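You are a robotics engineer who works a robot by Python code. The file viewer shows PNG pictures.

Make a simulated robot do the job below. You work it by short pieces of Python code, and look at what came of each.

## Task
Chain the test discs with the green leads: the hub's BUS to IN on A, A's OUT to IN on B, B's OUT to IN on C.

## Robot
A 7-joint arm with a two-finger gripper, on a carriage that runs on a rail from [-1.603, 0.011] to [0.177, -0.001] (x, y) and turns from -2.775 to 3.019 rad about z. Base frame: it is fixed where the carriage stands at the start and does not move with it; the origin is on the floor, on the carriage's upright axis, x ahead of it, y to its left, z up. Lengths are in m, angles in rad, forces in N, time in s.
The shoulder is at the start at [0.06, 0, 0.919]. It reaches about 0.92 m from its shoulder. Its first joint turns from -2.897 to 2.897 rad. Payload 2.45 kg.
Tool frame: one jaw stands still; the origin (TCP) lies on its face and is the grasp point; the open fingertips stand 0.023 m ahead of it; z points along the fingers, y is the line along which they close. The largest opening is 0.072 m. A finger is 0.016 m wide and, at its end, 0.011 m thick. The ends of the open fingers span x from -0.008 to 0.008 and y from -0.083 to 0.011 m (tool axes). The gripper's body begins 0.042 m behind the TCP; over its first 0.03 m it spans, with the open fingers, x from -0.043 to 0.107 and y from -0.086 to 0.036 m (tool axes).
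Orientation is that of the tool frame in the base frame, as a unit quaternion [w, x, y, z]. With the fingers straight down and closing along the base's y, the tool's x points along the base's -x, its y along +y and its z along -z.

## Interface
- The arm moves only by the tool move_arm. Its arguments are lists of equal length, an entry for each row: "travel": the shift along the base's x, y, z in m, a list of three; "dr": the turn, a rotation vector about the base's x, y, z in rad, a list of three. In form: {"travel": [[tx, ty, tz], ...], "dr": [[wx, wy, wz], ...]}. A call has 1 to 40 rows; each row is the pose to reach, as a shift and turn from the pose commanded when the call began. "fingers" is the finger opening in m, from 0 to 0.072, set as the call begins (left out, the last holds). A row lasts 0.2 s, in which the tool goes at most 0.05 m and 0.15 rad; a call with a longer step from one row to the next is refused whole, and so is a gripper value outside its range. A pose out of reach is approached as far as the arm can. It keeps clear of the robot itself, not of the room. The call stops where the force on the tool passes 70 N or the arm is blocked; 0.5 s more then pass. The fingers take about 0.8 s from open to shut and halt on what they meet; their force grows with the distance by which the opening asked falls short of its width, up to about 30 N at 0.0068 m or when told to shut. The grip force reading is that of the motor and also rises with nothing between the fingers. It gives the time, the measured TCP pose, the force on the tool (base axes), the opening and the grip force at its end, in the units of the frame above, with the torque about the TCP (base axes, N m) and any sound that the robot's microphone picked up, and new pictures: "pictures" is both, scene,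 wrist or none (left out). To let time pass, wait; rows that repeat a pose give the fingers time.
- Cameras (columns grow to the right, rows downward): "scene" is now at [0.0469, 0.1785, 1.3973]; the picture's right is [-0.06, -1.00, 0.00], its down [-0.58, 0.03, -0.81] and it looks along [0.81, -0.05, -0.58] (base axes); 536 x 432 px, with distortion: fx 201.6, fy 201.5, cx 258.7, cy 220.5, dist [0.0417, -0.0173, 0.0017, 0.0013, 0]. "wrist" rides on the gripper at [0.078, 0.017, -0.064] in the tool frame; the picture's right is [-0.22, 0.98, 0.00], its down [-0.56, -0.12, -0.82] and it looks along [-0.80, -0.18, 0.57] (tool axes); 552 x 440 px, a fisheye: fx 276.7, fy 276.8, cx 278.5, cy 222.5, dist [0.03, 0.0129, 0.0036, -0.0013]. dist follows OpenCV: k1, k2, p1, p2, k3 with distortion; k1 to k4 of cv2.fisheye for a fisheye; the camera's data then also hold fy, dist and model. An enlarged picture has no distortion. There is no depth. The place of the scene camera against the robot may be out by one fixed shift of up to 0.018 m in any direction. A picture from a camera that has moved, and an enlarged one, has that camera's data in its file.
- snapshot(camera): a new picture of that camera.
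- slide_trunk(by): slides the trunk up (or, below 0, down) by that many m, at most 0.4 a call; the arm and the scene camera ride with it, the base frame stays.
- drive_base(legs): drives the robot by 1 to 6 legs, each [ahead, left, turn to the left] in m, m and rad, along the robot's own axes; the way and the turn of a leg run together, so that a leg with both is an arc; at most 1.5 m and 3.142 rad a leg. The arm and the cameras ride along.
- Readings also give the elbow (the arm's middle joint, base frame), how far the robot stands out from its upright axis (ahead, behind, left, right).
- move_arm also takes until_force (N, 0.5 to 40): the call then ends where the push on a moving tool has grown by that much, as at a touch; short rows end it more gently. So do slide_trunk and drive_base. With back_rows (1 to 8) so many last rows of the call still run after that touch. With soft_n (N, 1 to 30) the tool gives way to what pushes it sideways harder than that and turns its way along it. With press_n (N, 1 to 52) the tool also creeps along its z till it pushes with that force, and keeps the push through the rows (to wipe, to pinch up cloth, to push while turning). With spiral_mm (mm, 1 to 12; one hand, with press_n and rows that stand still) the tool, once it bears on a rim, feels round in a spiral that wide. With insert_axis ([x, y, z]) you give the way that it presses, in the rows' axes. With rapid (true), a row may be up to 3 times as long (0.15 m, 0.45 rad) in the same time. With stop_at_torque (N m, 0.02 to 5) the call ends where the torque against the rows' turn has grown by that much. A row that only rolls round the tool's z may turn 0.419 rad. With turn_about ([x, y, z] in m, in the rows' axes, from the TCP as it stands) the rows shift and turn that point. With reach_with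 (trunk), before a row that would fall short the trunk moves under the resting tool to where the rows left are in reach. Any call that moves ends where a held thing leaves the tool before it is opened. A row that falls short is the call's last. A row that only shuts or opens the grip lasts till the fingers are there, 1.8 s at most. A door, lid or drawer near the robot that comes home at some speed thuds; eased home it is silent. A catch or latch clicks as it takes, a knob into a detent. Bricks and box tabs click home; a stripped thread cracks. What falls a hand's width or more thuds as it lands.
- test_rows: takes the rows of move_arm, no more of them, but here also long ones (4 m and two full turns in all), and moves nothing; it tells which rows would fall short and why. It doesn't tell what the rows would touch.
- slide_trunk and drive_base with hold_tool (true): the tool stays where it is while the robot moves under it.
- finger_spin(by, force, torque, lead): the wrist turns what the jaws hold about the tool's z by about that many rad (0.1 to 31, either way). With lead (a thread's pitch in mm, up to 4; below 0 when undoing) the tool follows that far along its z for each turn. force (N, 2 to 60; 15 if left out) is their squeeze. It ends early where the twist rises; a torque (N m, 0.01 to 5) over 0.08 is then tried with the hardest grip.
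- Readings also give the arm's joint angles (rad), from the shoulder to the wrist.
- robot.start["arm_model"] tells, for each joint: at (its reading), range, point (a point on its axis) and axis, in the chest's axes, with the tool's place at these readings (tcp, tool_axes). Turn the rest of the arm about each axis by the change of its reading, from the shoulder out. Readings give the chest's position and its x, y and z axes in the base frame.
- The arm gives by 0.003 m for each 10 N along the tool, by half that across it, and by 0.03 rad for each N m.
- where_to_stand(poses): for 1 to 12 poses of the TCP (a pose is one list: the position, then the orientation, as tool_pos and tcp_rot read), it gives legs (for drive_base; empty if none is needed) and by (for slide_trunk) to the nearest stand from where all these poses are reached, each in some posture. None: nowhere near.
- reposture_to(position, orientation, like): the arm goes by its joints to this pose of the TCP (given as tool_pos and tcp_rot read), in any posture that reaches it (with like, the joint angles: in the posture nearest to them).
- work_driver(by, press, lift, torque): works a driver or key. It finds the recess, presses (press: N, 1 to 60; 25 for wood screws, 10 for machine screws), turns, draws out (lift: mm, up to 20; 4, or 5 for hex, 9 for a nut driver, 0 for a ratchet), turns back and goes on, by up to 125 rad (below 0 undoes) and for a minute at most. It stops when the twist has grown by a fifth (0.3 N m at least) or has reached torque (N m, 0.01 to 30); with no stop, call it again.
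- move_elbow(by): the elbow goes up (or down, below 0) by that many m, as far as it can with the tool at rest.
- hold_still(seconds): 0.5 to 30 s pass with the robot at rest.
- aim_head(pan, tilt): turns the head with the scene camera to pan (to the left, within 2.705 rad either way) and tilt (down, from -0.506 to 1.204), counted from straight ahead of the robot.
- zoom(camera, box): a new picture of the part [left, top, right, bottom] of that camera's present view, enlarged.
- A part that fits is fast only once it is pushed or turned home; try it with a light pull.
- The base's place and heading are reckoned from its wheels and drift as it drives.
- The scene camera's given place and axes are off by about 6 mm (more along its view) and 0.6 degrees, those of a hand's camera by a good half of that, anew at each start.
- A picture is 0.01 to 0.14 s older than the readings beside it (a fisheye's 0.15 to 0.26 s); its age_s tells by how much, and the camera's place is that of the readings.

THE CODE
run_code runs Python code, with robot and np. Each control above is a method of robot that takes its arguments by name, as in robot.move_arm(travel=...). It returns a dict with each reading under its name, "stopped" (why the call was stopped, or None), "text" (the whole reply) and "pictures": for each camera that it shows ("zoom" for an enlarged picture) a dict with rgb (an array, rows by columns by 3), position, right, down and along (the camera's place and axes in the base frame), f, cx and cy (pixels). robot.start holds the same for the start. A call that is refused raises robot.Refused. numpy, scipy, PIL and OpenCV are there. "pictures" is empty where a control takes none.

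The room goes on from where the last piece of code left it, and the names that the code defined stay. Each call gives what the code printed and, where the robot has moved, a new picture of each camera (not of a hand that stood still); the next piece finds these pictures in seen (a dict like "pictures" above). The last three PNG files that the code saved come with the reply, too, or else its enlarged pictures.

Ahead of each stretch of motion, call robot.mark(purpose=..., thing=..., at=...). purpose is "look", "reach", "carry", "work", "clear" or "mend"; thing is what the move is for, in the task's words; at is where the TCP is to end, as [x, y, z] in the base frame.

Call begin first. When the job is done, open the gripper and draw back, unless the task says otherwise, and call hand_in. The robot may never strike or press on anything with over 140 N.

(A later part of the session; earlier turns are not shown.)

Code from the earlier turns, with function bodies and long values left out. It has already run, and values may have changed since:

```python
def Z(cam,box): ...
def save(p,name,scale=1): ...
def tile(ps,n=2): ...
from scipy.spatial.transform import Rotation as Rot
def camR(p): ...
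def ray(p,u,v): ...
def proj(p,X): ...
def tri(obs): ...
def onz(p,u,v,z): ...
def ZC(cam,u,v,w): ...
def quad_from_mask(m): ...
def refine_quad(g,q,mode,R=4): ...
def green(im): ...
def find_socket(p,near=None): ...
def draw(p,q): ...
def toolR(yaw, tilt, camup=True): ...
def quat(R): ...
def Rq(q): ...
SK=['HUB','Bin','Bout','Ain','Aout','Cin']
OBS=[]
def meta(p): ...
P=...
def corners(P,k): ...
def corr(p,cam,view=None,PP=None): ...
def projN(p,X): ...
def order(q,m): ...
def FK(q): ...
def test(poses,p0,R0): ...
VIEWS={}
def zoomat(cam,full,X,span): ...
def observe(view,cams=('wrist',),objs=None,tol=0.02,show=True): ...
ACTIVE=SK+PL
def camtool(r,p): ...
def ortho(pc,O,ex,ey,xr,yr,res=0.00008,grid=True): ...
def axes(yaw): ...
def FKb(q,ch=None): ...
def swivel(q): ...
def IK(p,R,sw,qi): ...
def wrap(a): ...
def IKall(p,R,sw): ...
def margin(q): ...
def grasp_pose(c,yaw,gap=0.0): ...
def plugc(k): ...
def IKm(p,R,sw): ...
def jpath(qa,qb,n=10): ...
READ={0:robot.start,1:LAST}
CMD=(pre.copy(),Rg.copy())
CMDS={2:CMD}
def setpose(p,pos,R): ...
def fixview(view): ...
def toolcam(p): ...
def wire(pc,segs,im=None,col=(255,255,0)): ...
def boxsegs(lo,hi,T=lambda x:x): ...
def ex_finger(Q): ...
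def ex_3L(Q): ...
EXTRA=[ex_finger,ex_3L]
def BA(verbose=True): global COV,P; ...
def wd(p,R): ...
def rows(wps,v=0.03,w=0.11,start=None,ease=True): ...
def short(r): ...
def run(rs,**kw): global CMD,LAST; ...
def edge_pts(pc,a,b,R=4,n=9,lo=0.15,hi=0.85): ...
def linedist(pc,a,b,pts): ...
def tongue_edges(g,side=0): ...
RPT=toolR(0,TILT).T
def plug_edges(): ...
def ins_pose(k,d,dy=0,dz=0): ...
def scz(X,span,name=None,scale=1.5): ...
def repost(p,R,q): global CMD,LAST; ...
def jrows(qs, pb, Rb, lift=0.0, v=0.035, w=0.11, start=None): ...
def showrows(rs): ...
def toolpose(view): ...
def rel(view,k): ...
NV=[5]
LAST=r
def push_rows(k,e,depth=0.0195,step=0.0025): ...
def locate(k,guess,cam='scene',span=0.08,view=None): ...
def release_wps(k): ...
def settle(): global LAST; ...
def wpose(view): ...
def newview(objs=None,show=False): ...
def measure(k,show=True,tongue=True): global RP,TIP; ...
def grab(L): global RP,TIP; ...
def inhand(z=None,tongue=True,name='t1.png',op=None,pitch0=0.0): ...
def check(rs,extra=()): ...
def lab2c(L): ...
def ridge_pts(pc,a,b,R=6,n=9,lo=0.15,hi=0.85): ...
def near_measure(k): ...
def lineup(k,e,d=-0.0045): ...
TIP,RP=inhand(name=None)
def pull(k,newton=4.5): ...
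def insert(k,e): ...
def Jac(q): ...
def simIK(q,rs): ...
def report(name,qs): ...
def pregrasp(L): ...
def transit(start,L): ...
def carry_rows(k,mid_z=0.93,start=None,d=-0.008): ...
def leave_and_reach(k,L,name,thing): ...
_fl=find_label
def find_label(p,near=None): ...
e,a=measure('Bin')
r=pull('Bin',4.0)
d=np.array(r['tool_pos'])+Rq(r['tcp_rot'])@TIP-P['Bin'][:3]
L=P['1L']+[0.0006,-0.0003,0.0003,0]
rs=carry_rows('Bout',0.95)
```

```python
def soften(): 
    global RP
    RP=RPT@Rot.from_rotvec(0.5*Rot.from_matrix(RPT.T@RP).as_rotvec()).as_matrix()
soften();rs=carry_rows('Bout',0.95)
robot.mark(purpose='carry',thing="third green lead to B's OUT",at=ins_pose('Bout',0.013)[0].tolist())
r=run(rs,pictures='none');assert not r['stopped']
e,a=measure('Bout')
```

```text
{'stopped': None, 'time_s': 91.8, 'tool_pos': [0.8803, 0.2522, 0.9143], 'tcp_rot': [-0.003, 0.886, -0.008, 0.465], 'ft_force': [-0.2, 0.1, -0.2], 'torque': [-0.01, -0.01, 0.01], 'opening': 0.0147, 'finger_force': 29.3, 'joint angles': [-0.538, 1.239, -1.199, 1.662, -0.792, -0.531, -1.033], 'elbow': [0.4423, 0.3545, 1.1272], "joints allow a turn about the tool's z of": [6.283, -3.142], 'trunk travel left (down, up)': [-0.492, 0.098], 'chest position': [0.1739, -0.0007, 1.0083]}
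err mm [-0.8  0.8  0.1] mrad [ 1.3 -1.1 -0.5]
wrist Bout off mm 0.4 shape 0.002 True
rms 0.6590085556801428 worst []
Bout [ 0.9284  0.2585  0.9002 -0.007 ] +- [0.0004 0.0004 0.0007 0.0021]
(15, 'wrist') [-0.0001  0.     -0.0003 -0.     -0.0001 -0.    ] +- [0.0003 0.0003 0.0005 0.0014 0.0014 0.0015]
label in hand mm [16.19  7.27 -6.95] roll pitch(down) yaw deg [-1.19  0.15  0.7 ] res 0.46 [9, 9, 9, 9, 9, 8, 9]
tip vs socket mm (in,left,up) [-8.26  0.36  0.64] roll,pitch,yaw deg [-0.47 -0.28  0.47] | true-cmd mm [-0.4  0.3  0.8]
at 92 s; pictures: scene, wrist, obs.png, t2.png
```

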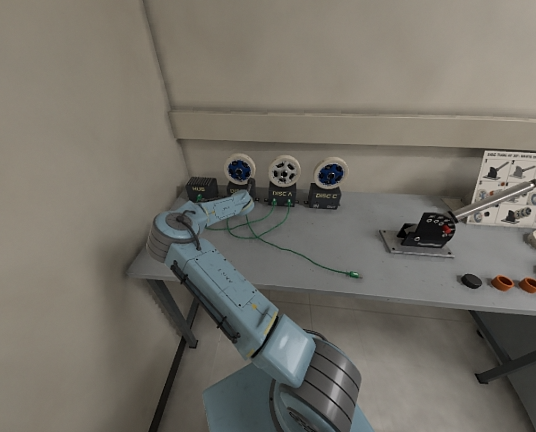

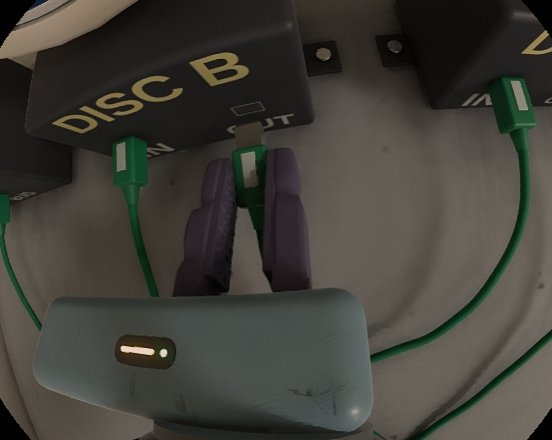

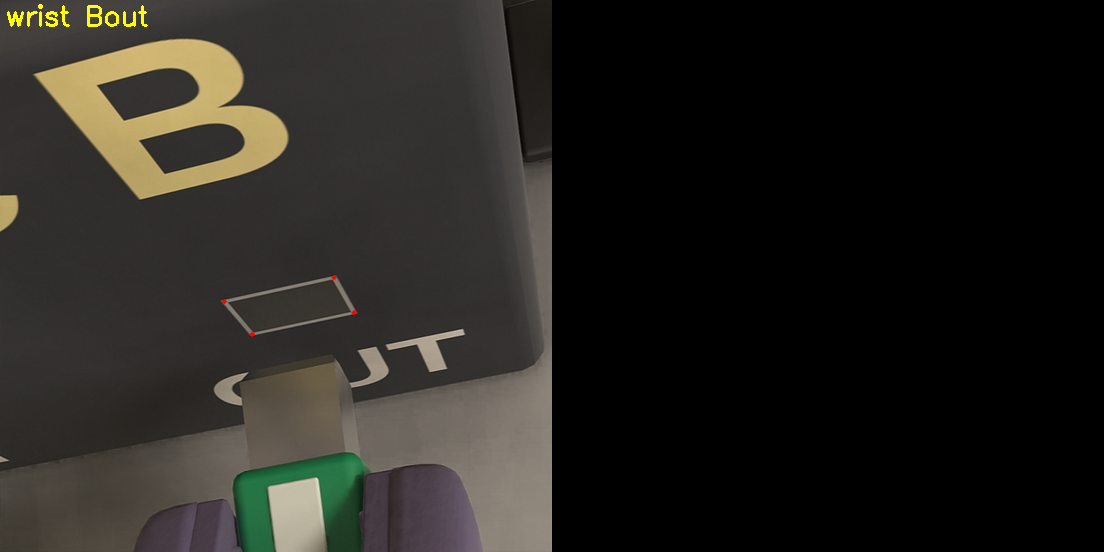

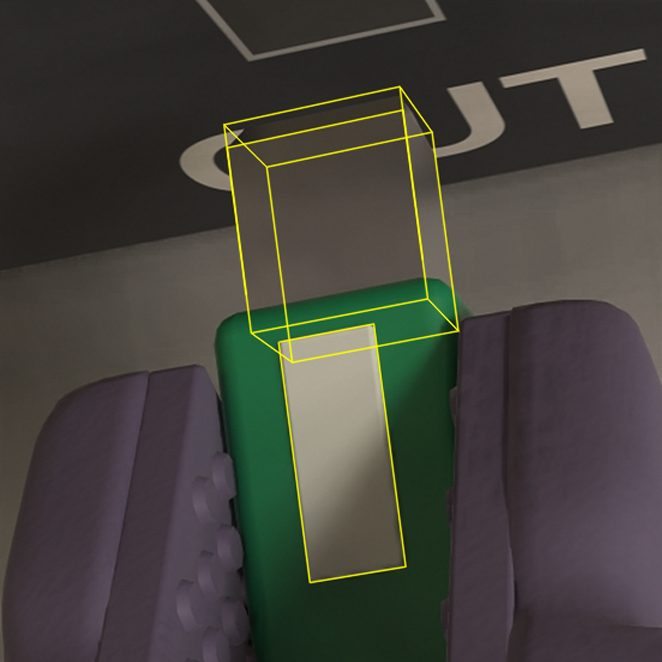

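```python
pull.__defaults__=(7.5,)
insert('Bout',e*[1,1,0.8])
SC=corr(VIEWS[1,'scene'],'scene',1)
L1R,im=locate('1R',np.r_[onz(SC,352,273,0.875)[:2],-1.5],span=0.1)
save(tile([im,scz([0.75,0.05,0.87],0.7)]),'t2.png',1.3)
```

```text
{'stopped': None, 'time_s': 94.9, 'tool_pos': [0.9004, 0.2512, 0.9135], 'tcp_rot': [-0.003, 0.888, -0.005, 0.46], 'ft_force': [-19.4, -2.0, -1.7], 'torque': [-0.06, 0.28, 0.09], 'opening': 0.0147, 'finger_force': 29.2, 'joint angles': [-0.473, 1.232, -1.155, 1.569, -0.895, -0.49, -0.984], 'elbow': [0.4615, 0.3383, 1.1299], "joints allow a turn about the tool's z of": [6.283, -3.142], 'trunk travel left (down, up)': [-0.492, 0.098], 'chest position': [0.1726, -0.0021, 1.0089], 'heard': 'snap'}
err mm [-9.5  0.4 -0.2] mrad [-1.4  9.5  4.8]
tip depth by reading [ 0.0112  0.     -0.0014]
{'stopped': None, 'time_s': 96.0, 'tool_pos': [0.9002, 0.2512, 0.9132], 'tcp_rot': [-0.004, 0.886, -0.007, 0.464], 'ft_force': [-0.2, 1.9, -1.0], 'mean force': [-0.22, 1.81, -0.08], 'torque': [0.02, 0.05, 0.04], 'opening': 0.0147, 'finger_force': 29.9, 'joint angles': [-0.482, 1.239, -1.166, 1.58, -0.859, -0.497, -1.0], 'elbow': [0.4591, 0.342, 1.1277], "joints allow a turn about the tool's z of": [6.283, -3.142], 'trunk travel left (down, up)': [-0.492, 0.098], 'chest position': [0.1743, -0.0004, 1.0089]}
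err mm [-0.7  0.3 -0.5] mrad [2.2 0.6 2.2]
tip depth by reading [ 0.0112 -0.     -0.0013]
1R [ 0.5626 -0.149   0.8748 -1.8494] label size mm [np.float64(6.1), np.float64(14.91)] skew deg -0.3
at 96 s; pictures: scene, wrist, t1.png, t2.png
```

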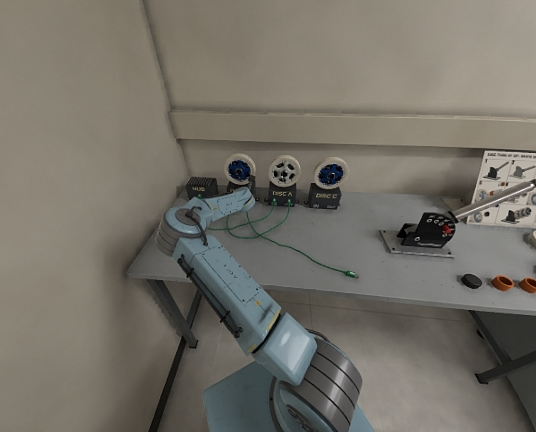

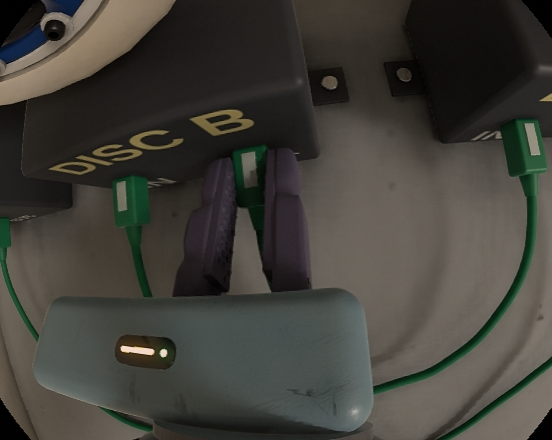

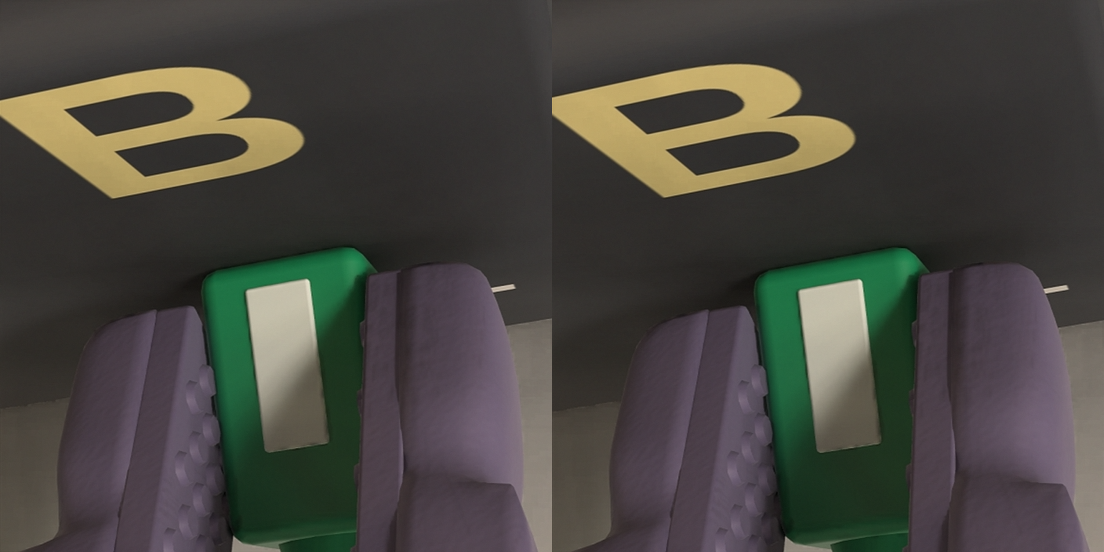

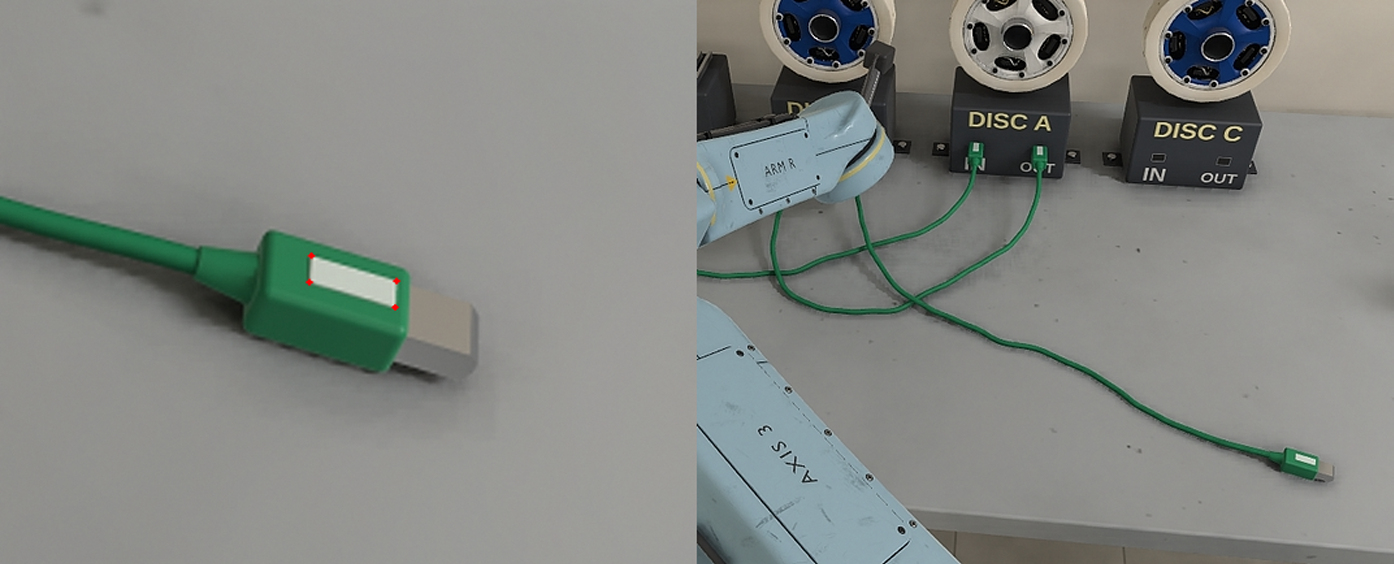

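```python
r=pull('Bout',4.5)
d=np.array(r['tool_pos'])+Rq(r['tcp_rot'])@TIP-P['Bout'][:3]
assert r['mean force'][0]>2 and d[0]>0.0105
ACTIVE.remove('Bout')
st=release_wps('Bout')[-1];g_=grasp_pose(lab2c(L1R),L1R[3],0.002)
qs=simIK(LAST['joint angles'],[st]+transit(st,L1R)+[g_]);report('to plug',qs);qs2=simIK(qs[-1],carry_rows('Cin',start=g_));report('carry',qs2)
assert min(margin(q) for q in qs+qs2)>0.05
L,v=leave_and_reach('Bout',L1R,'1R','right plug of the third green lead')
```

```text
{'stopped': None, 'time_s': 97.1, 'tool_pos': [0.9001, 0.2512, 0.9131], 'tcp_rot': [-0.004, 0.885, -0.007, 0.465], 'ft_force': [4.8, 1.6, 0.2], 'mean force': [5.18, 2.16, 0.05], 'torque': [0.06, -0.1, 0.02], 'opening': 0.0147, 'finger_force': 29.7, 'joint angles': [-0.483, 1.241, -1.169, 1.581, -0.852, -0.496, -1.005], 'elbow': [0.4556, 0.3431, 1.124], "joints allow a turn about the tool's z of": [6.283, -3.142], 'trunk travel left (down, up)': [-0.492, 0.098], 'chest position': [0.1745, -0.0004, 1.0089]}
err mm [ 0.8  0.3 -0.6] mrad [ 2.2 -2.1  2.2]
tip depth by reading [ 0.0111 -0.     -0.0013]
to plug end q [-0.11  0.94 -0.9   2.31 -0.74  0.52 -0.91] sw 0.68 min elbow z 1.155 max elbow y 0.358 margin 0.26 maxstep 0.15 bulge up min 0.84
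carry end q [-0.    1.32 -1.33  1.81 -0.38 -1.31 -1.22] sw 1.23 min elbow z 1.102 max elbow y 0.312 margin 0.19 maxstep 0.19 bulge up min 0.81
24 every row is in reach
{'stopped': None, 'time_s': 99.2, 'tool_pos': [0.8699, 0.2459, 0.9423], 'tcp_rot': [-0.004, 0.885, -0.007, 0.465], 'ft_force': [-0.2, -0.1, -0.3], 'torque': [-0.01, 0.02, 0.0], 'opening': 0.028, 'finger_force': 0.0, 'joint angles': [-0.559, 1.171, -1.21, 1.709, -0.834, -0.534, -1.049], 'elbow': [0.4299, 0.3514, 1.154], "joints allow a turn about the tool's z of": [6.283, -3.142], 'trunk travel left (down, up)': [-0.492, 0.098], 'chest position': [0.1743, -0.0005, 1.0088]}
err mm [ 0.6 -1.2 -1.4] mrad [ 2.2 -2.1  2.2]
{'stopped': None, 'time_s': 103.7, 'tool_pos': [0.5595, -0.1236, 0.9162], 'tcp_rot': [-0.369, -0.534, 0.708, -0.279], 'ft_force': [-0.9, 0.8, -1.0], 'torque': [0.0, -0.02, 0.01], 'opening': 0.028, 'finger_force': 0.0, 'joint angles': [-0.136, 0.831, -0.918, 2.304, -0.805, 0.627, -0.965], 'elbow': [0.4914, 0.202, 1.2631], "joints allow a turn about the tool's z of": [6.109, -2.269], 'trunk travel left (down, up)': [-0.492, 0.098], 'chest position': [0.1738, -0.0007, 1.0095]}
err mm [ 0.7 -1.4 -0.2] mrad [-1.9 -0.5  0.7]
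rms 0.6590085556801428 worst []
1R [ 0.5622 -0.1483  0.8748 -1.9165] label size mm [np.float64(4.58), np.float64(15.1)] skew deg 3.8
true-cmd [ 0.0005 -0.0011  0.0003]
at 104 s; pictures: scene, wrist, t1.png
```

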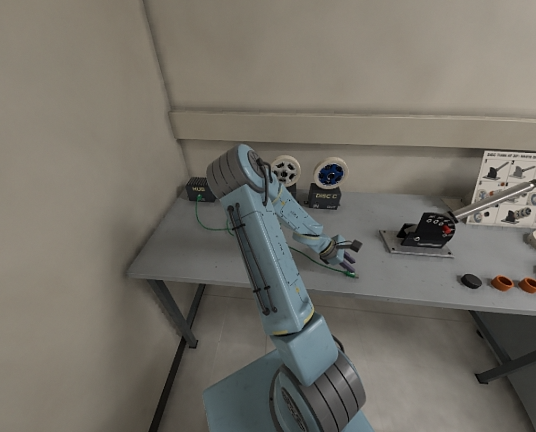

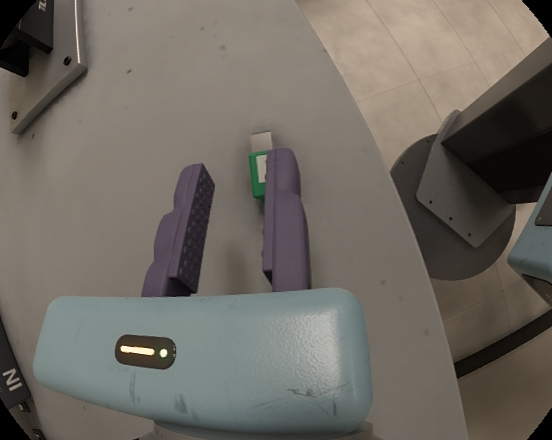

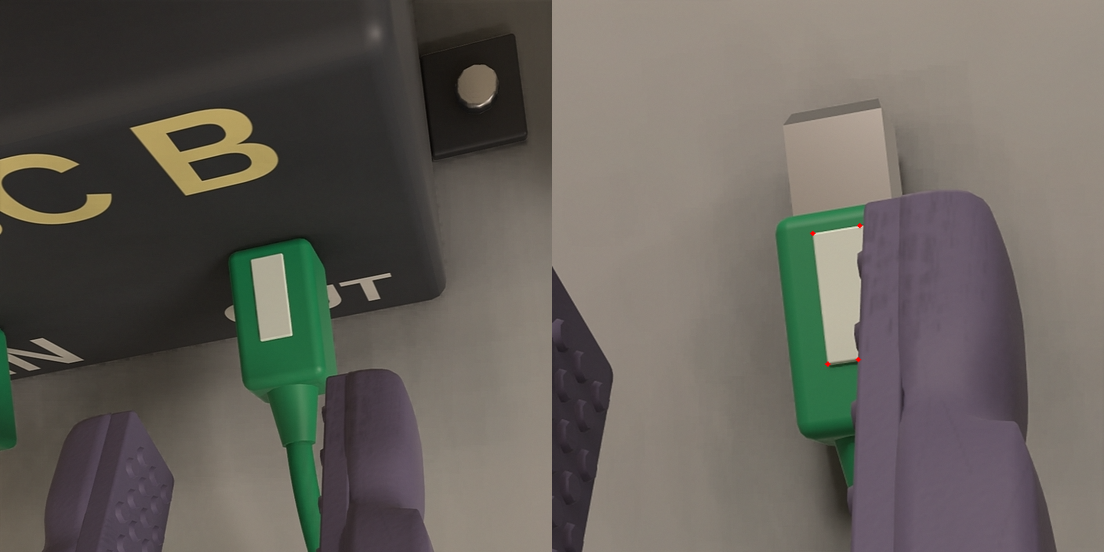

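```python
full=VIEWS[v,'wrist'];z=zoomat('wrist',full,np.r_[L1R[:2],P['zl']],0.06);setpose(z,full['position'],camR(full));pc=corr(z,'wrist',v)
q=find_label(z,np.array([285,300.]));q=q[np.argsort(q[:,0])[:2]];q=q[np.argsort(q[:,1])];print(q)
A_,B_=[onz(pc,*u,P['zl'][0]) for u in q];yaw=np.arctan2(*(A_-B_)[[1,0]]);L=np.r_[(A_+B_)/2-axes(yaw)[1]*0.0031,yaw];print(L,L1R)
assert abs(yaw-L1R[3])<0.05 and np.linalg.norm(L[:2]-L1R[:2])<0.004
L[:3]-=0.7*(toolpose(v)[0]-CMD[0])
grab(L);soften()
rs=carry_rows('Cin',0.925);showrows(rs[::2]);check(rs,[ins_pose('Cin',0.02)]);report('carry',simIK(LAST['joint angles'],rs))
```

```text
[[260.2781 232.8696]
 [275.2747 363.5501]]
[ 0.5615 -0.1481  0.8748 -1.8521] [ 0.5626 -0.149   0.8748 -1.8494]
{'stopped': None, 'time_s': 105.3, 'tool_pos': [0.5547, -0.1274, 0.8804], 'tcp_rot': [-0.368, -0.532, 0.71, -0.278], 'ft_force': [-0.4, 0.0, 0.1], 'torque': [0.0, 0.01, 0.0], 'opening': 0.028, 'finger_force': 0.1, 'joint angles': [-0.101, 0.925, -0.88, 2.313, -0.777, 0.531, -0.874], 'elbow': [0.5158, 0.2089, 1.2354], "joints allow a turn about the tool's z of": [6.109, -2.443], 'trunk travel left (down, up)': [-0.492, 0.098], 'chest position': [0.1739, -0.0009, 1.0095]}
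err mm [-1.4  1.1 -0.8] mrad [ 0.2 -3.4 -1.7]
{'stopped': None, 'time_s': 106.1, 'tool_pos': [0.5548, -0.1273, 0.8804], 'tcp_rot': [-0.369, -0.532, 0.71, -0.277], 'ft_force': [0.0, 0.5, -0.7], 'mean force': [0.01, -0.32, 0.18], 'torque': [0.0, -0.02, 0.01], 'opening': 0.0148, 'finger_force': 29.4, 'joint angles': [-0.101, 0.925, -0.88, 2.313, -0.777, 0.531, -0.874], 'elbow': [0.5158, 0.2089, 1.2354], "joints allow a turn about the tool's z of": [6.109, -2.443], 'trunk travel left (down, up)': [-0.492, 0.098], 'chest position': [0.1739, -0.0009, 1.0095]}
err mm [-1.3  1.2 -0.8] mrad [ 0.6 -0.9 -3. ]
label in hand mm [17.35  7.65 -7.09] roll pitch(down) yaw deg [ 0.35 -0.58  0.3 ] res 0.65 [9, 9, 9, 9, 9, 9, 9]
[ 0.561 -0.128  0.896] yaw -105 pitch -0 roll -0
[ 0.572 -0.126  0.907] yaw -100 pitch -0 roll -0
[ 0.587 -0.123  0.913] yaw -92 pitch -0 roll -0
[ 0.605 -0.119  0.918] yaw -82 pitch -0 roll -0
[ 0.628 -0.114  0.922] yaw -70 pitch -0 roll -0
[ 0.657 -0.108  0.925] yaw -58 pitch -0 roll -0
[ 0.69  -0.102  0.925] yaw -45 pitch -0 roll -0
[ 0.729 -0.094  0.924] yaw -32 pitch -0 roll -0
[ 0.769 -0.086  0.923] yaw -21 pitch -0 roll -0
[ 0.805 -0.081  0.922] yaw -11 pitch -0 roll -0
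[ 0.837 -0.079  0.92 ] yaw -3 pitch -0 roll -0
[ 0.864 -0.078  0.917] yaw -1 pitch -0 roll -0
24 every row is in reach
carry end q [-0.01  1.34 -1.37  1.81 -0.37 -1.33 -1.2 ] sw 1.27 min elbow z 1.093 max elbow y 0.317 margin 0.19 maxstep 0.19 bulge up min 0.77
at 106 s; pictures: scene, wrist, t1.png
```

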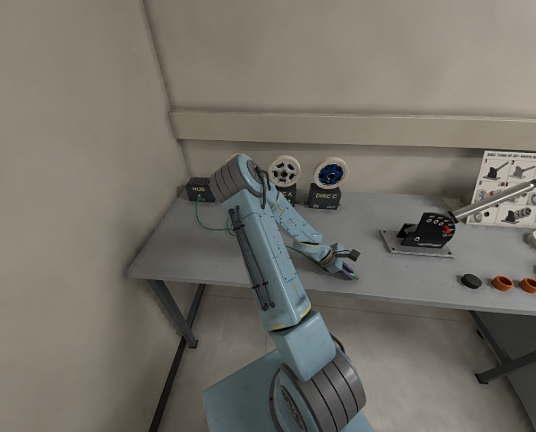

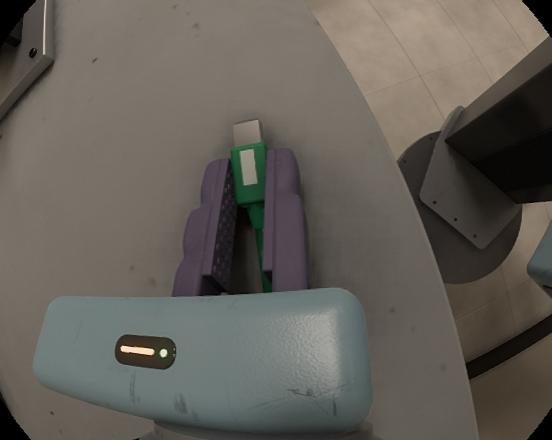

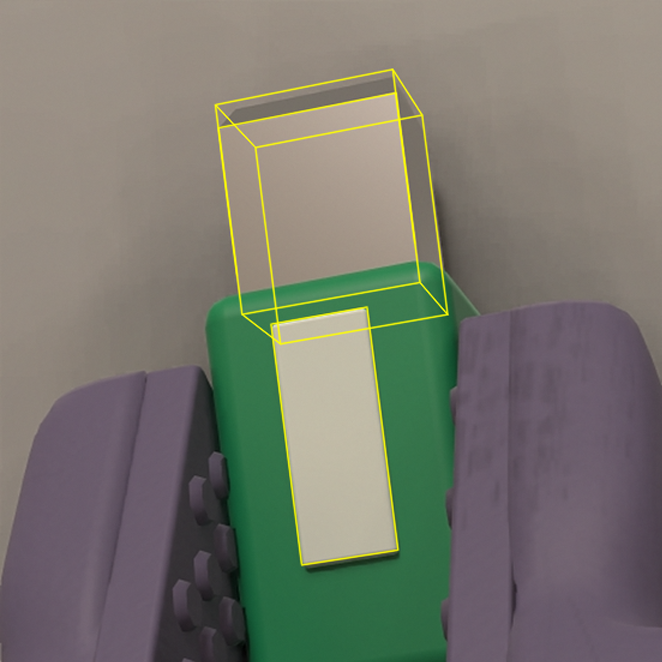

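```python
TIP=TIP+RPT@np.array([0,-0.0014,0.001])   # allow for the offset found on the same kind of carry to A's OUT
rs=carry_rows('Cin',0.925)
robot.mark(purpose='carry',thing="third green lead to IN on C",at=ins_pose('Cin',0.013)[0].tolist())
r=run(rs,pictures='none');assert not r['stopped']
SK.append('Cout');ACTIVE.append('Cout');P['Cout']=P['Cin']+(P['Aout']-P['Ain'])
EXTRA.append(lambda Q:((Q['Cout']-Q['Cin'])-(Q['Aout']-Q['Ain']))/[.0002,.0001,.0001,.001])
e,a=measure('Cin')
```

```text
{'stopped': None, 'time_s': 111.4, 'tool_pos': [0.8777, -0.0757, 0.9121], 'tcp_rot': [0.003, 0.887, -0.004, 0.462], 'ft_force': [0.5, -0.3, -0.2], 'torque': [0.0, -0.02, -0.01], 'opening': 0.0148, 'finger_force': 29.9, 'joint angles': [-0.017, 1.34, -1.356, 1.815, -0.37, -1.321, -1.211], 'elbow': [0.5841, 0.2081, 1.0946], "joints allow a turn about the tool's z of": [6.283, -2.793], 'trunk travel left (down, up)': [-0.492, 0.098], 'chest position': [0.1748, -0.0009, 1.0091]}
err mm [-0.   1.6 -1.7] mrad [ 1.4 -5.6  1.1]
wrist Cin off mm 2.1 shape 0.009 True
wrist Cout off mm 2.4 shape 0.014 True
rms 0.6507649326894538 worst []
Cin [ 0.9265 -0.0716  0.9001 -0.0073] +- [0.0005 0.0004 0.0007 0.0037]
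(17, 'wrist') [-0.0006  0.0004  0.0008 -0.0006 -0.0006 -0.    ] +- [0.0004 0.0004 0.0003 0.0014 0.0014 0.0013]
label in hand mm [17.06  7.2  -6.25] roll pitch(down) yaw deg [-0.12 -0.42 -0.  ] res 0.53 [9, 9, 9, 9, 9, 8, 9]
tip vs socket mm (in,left,up) [-8.63  2.34 -1.07] roll,pitch,yaw deg [-0.22 -0.36 -0.18] | true-cmd mm [-0.1  1.4 -1.1]
at 112 s; pictures: scene, wrist, obs.png, t2.png
```

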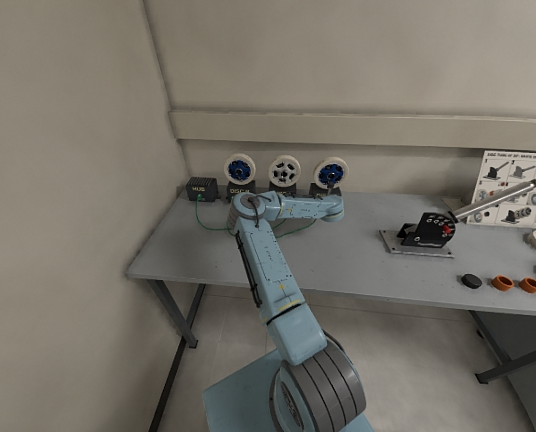

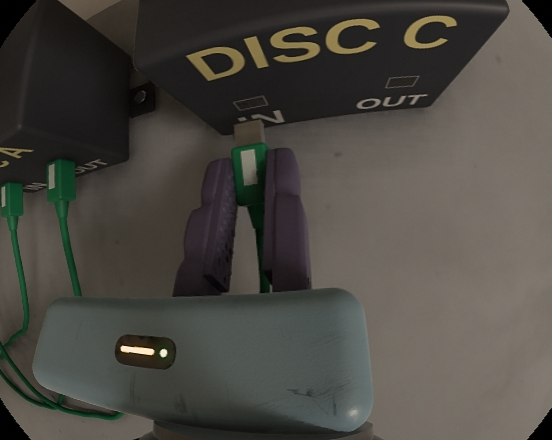

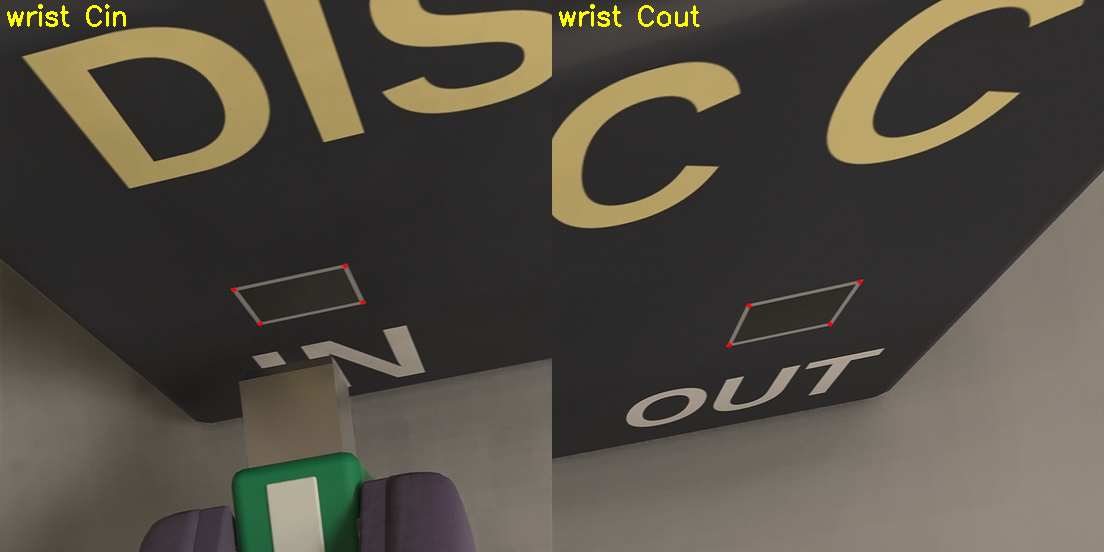

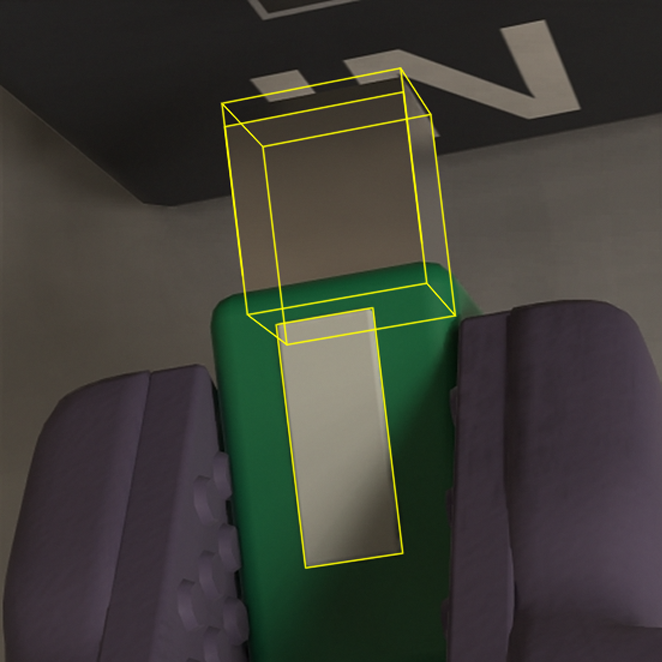

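```python
e1=lineup('Cin',e*[1,0.8,0.8],-0.0055)
v=NV[0];observe(v,('wrist',),['Cin','Cout'],show=False,tol=0.008);fixview(v);BA(['Cin']);TIP,RP=inhand(name=None);e2,a=rel(v,'Cin')
assert np.abs(e2[1:]).max()<0.0013
pull.__defaults__=(6.5,)
insert('Cin',e2*[1,0.8,0.8])
```

```text
{'stopped': None, 'time_s': 112.5, 'tool_pos': [0.8813, -0.078, 0.9133], 'tcp_rot': [0.003, 0.887, -0.004, 0.462], 'ft_force': [-0.8, -0.1, 0.0], 'torque': [0.06, -0.03, -0.03], 'opening': 0.0148, 'finger_force': 29.8, 'joint angles': [-0.009, 1.342, -1.358, 1.799, -0.377, -1.316, -1.204], 'elbow': [0.5825, 0.2044, 1.0934], "joints allow a turn about the tool's z of": [6.283, -2.793], 'trunk travel left (down, up)': [-0.492, 0.098], 'chest position': [0.175, -0.001, 1.0091]}
err mm [ 0.5  1.2 -1.3] mrad [ 1.4 -5.6  1.1]
tip vs socket mm [-4.77  0.01  0.2 ] shift [-0.12 -0.12 -0.39] [9, 9, 9]
wrist Cin off mm 0.7 shape 0.002 True
wrist Cout off mm 0.9 shape 0.005 True
rms 0.6430253966972765 worst []
Cin [ 0.9265 -0.0716  0.9001 -0.007 ] +- [0.0004 0.0004 0.0007 0.0031]
label in hand mm [17.06  7.17 -6.2 ] roll pitch(down) yaw deg [-0.15 -0.37  0.01] res 0.51 [9, 9, 9, 9, 9, 9, 9]
tip vs socket mm (in,left,up) [-4.62  0.08 -0.14] roll,pitch,yaw deg [-0.3  -0.35 -0.2 ] | true-cmd mm [ 0.7  1.  -1.1]
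{'stopped': None, 'time_s': 115.4, 'tool_pos': [0.8983, -0.0791, 0.9149], 'tcp_rot': [0.003, 0.89, -0.002, 0.455], 'ft_force': [-19.0, 2.4, -3.3], 'torque': [-0.02, 0.28, 0.24], 'opening': 0.0148, 'finger_force': 30.0, 'joint angles': [0.017, 1.351, -1.358, 1.717, -0.424, -1.279, -1.168], 'elbow': [0.5901, 0.1973, 1.0918], "joints allow a turn about the tool's z of": [6.283, -2.793], 'trunk travel left (down, up)': [-0.492, 0.098], 'chest position': [0.1735, 0.0003, 1.0079], 'heard': 'snap'}
err mm [-7.7  0.3  0.2] mrad [-0.4  9.6  4.6]
tip depth by reading [ 0.0119 -0.0006  0.0006]
{'stopped': None, 'time_s': 116.5, 'tool_pos': [0.8981, -0.0791, 0.9145], 'tcp_rot': [0.002, 0.888, -0.002, 0.46], 'ft_force': [1.2, 3.9, -1.9], 'mean force': [1.42, 3.22, -2.06], 'torque': [0.01, 0.02, 0.12], 'opening': 0.0148, 'finger_force': 30.0, 'joint angles': [0.016, 1.347, -1.353, 1.73, -0.405, -1.283, -1.182], 'elbow': [0.5883, 0.1944, 1.0891], "joints allow a turn about the tool's z of": [6.283, -2.793], 'trunk travel left (down, up)': [-0.492, 0.098], 'chest position': [0.1747, -0.0014, 1.0071]}
err mm [ 0.6  0.3 -0.2] mrad [ 1.3 -1.1  5.5]
tip depth by reading [ 0.0118 -0.0005  0.0007]
at 117 s; pictures: scene, wrist, t2.png, t1.png
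```

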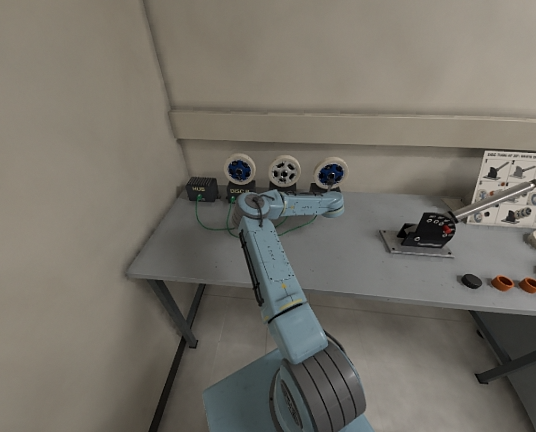

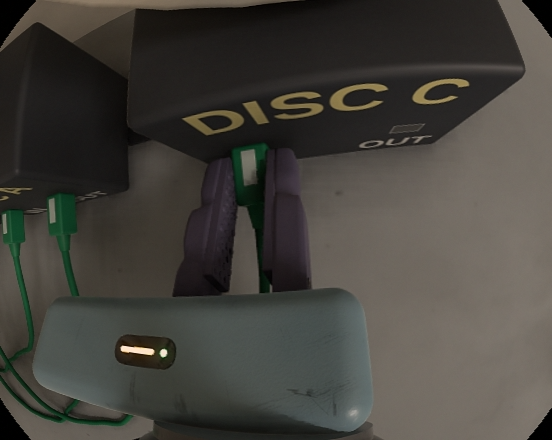

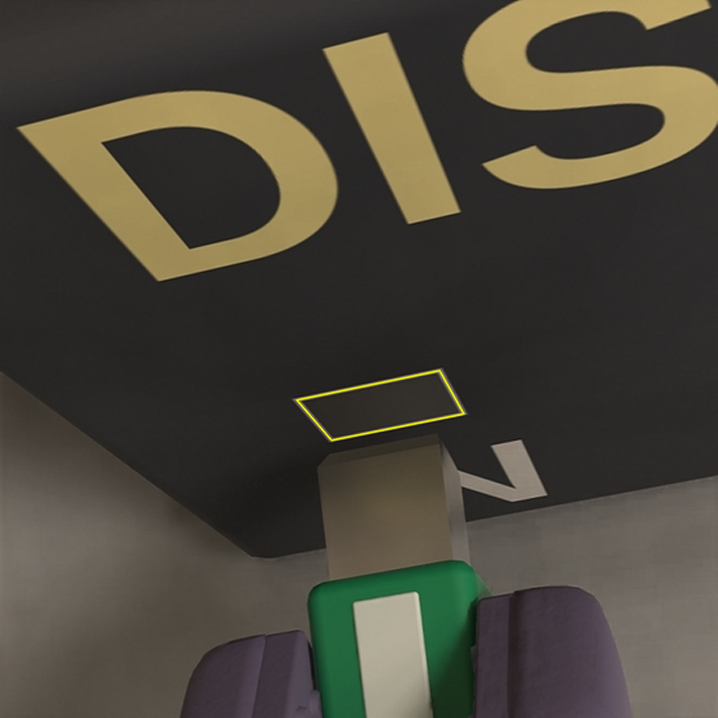

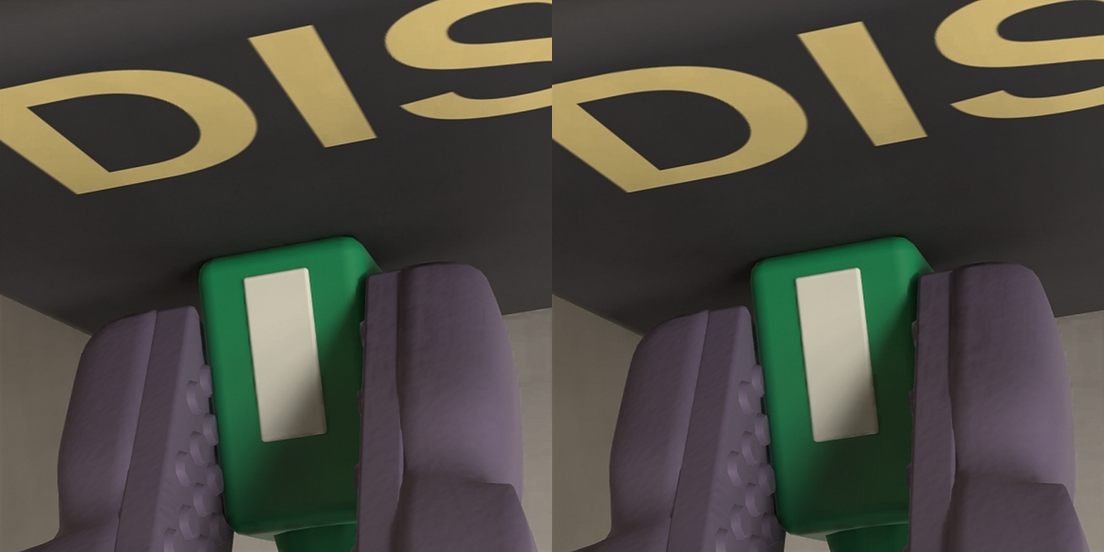

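```python
r=pull('Cin',5.0)
d=np.array(r['tool_pos'])+Rq(r['tcp_rot'])@TIP-P['Cin'][:3]
assert r['mean force'][0]>2.5 and d[0]>0.011
rel_=rows(release_wps('Cin'),v=0.012,ease=False)
rs=rows([(np.array([0.74,-0.06,1.07]),toolR(0.12,np.radians(65)))],v=0.035,start=rel_[-1])
check(rel_+rs);report('back',simIK(LAST['joint angles'],rel_+rs))
robot.mark(purpose='clear',thing='plug in IN on C',at=rs[-1][0].tolist())
r=run([CMD]+rel_+rs,fingers=0.04,pictures='none');settle()
ims=[]
NV[0]+=1;v=NV[0];READ[v]=LAST;CMDS[v]=CMD;observe(v,('wrist',),['Cout'],show=False);fixview(v);BA([])
for cam,vw in (('wrist',v),('scene',1)):
    ims=[]
    for k in SK[:6]:
        X=P[k][:3]+[-0.0098,0,0.0075];full=VIEWS[vw,cam];z=zoomat(cam,full,X,0.09)
        if z is None: continue
        setpose(z,full['position'],camR(full));pc=corr(z,cam,vw);ims.append(z['rgb'])
        try:q=_fl(z,projN(pc,X)[0])
        except Exception:q=None
        if q is not None: print(cam,k,'label vs socket mm',((np.mean([onz(pc,*u,X[2]) for u in q],0)-P[k][:3])*1e3).round(1))
    save(tile(ims,3),cam+'_final.png',0.9)
```

```text
{'stopped': None, 'time_s': 117.6, 'tool_pos': [0.898, -0.0788, 0.9144], 'tcp_rot': [0.004, 0.887, -0.004, 0.461], 'ft_force': [4.8, -0.3, -2.1], 'mean force': [4.26, -0.26, -1.82], 'torque': [-0.03, -0.04, -0.02], 'opening': 0.0148, 'finger_force': 29.3, 'joint angles': [0.012, 1.349, -1.354, 1.731, -0.401, -1.276, -1.182], 'elbow': [0.587, 0.1987, 1.0897], "joints allow a turn about the tool's z of": [6.283, -2.793], 'trunk travel left (down, up)': [-0.492, 0.098], 'chest position': [0.1748, -0.0016, 1.0071]}
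err mm [ 1.7  0.6 -0.3] mrad [-0.4 -3.8  0.1]
tip depth by reading [ 0.0118 -0.0005  0.0007]
11 every row is in reach
back end q [-0.19  0.95 -1.58  2.24 -0.41 -1.67 -1.39] sw 1.05 min elbow z 1.098 max elbow y 0.221 margin 0.32 maxstep 0.08 bulge up min 0.94
{'stopped': None, 'time_s': 121.3, 'tool_pos': [0.7376, -0.061, 1.069], 'tcp_rot': [-0.032, 0.841, 0.051, 0.537], 'ft_force': [0.4, -0.3, -0.9], 'torque': [-0.01, -0.01, 0.0], 'opening': 0.0397, 'finger_force': 0.1, 'joint angles': [-0.187, 0.948, -1.573, 2.251, -0.407, -1.667, -1.401], 'elbow': [0.4969, 0.2181, 1.2423], "joints allow a turn about the tool's z of": [6.283, -3.142], 'trunk travel left (down, up)': [-0.492, 0.098], 'chest position': [0.1745, -0.0015, 1.0074]}
err mm [-2.4 -1.  -1. ] mrad [-0.7 -2.1  0.5]
wrist Cout off mm 1.0 shape 0.002 True
rms 0.6386933631231766 worst []
wrist HUB label vs socket mm [-9.7  1.8  7.5]
wrist Bin label vs socket mm [-9.9  1.2  7.5]
wrist Bout label vs socket mm [-9.8  0.9  7.5]
wrist Ain label vs socket mm [-10.    0.8   7.5]
wrist Aout label vs socket mm [-10.1   0.6   7.5]
wrist Cin label vs socket mm [-9.8  0.1  7.5]
scene HUB label vs socket mm [-10.1   0.3   7.5]
at 122 s; pictures: scene, wrist, wrist_final.png, scene_final.png
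```

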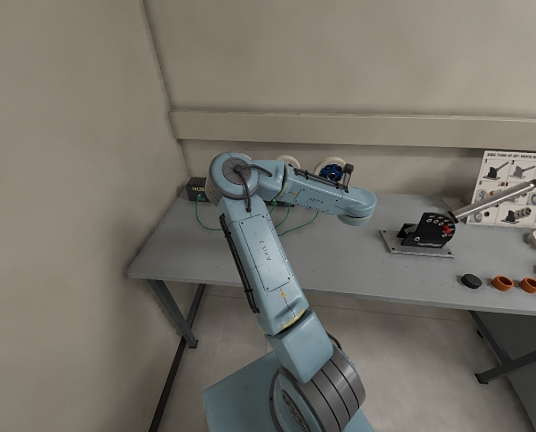

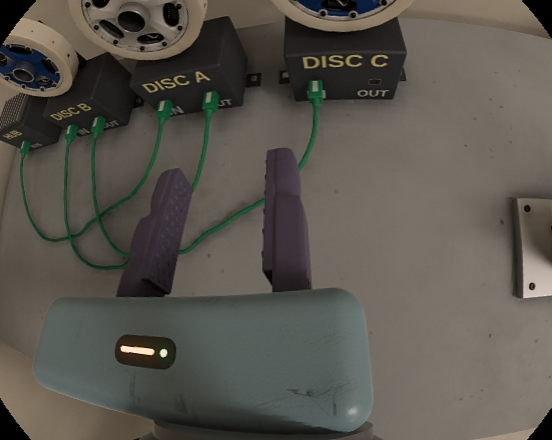

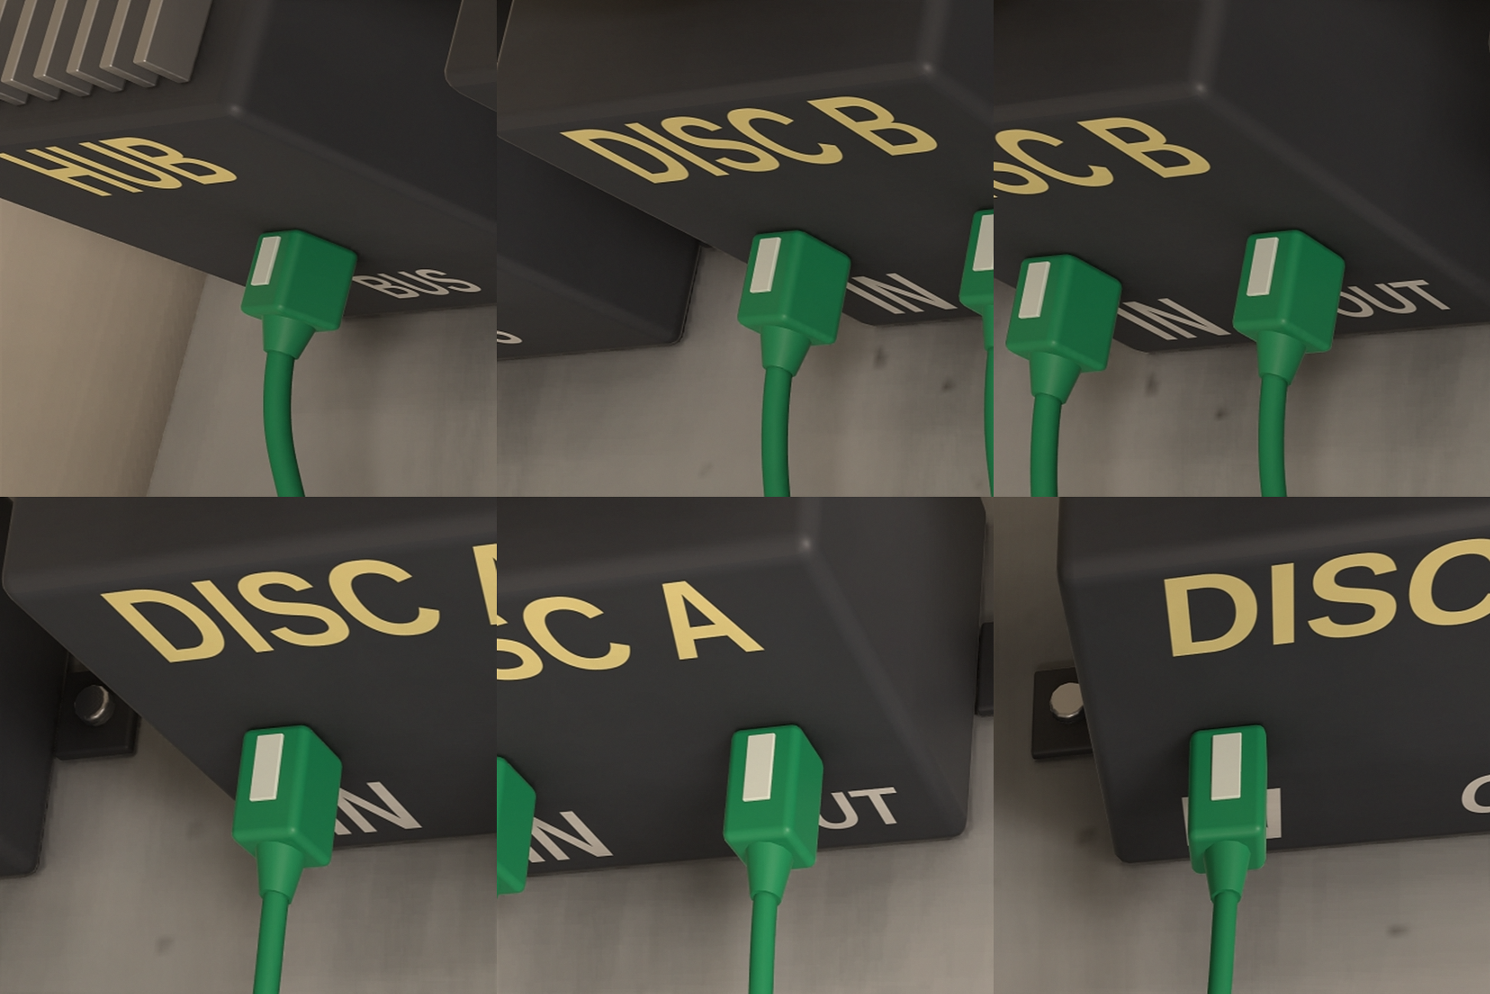

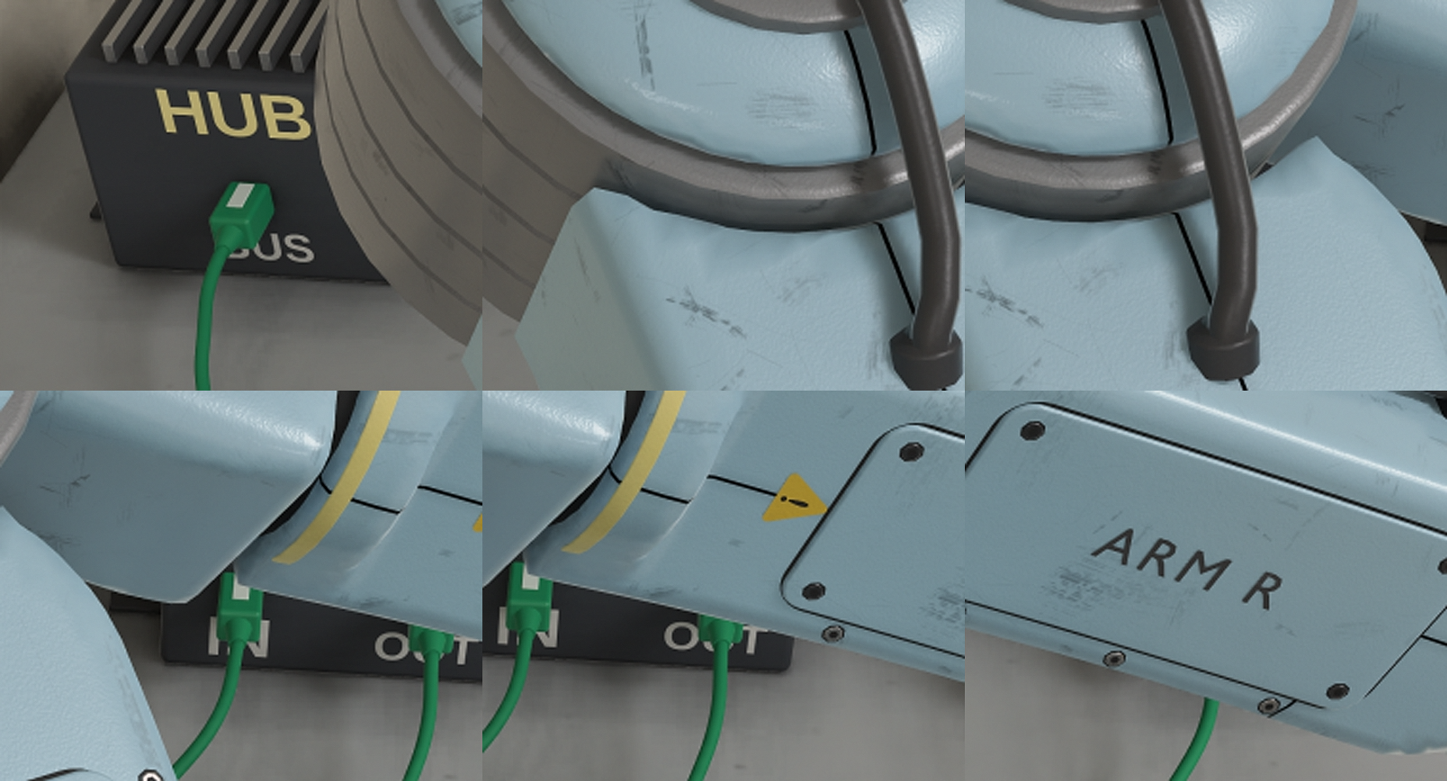

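Request:
hand_in()

```text
Handed in.
```

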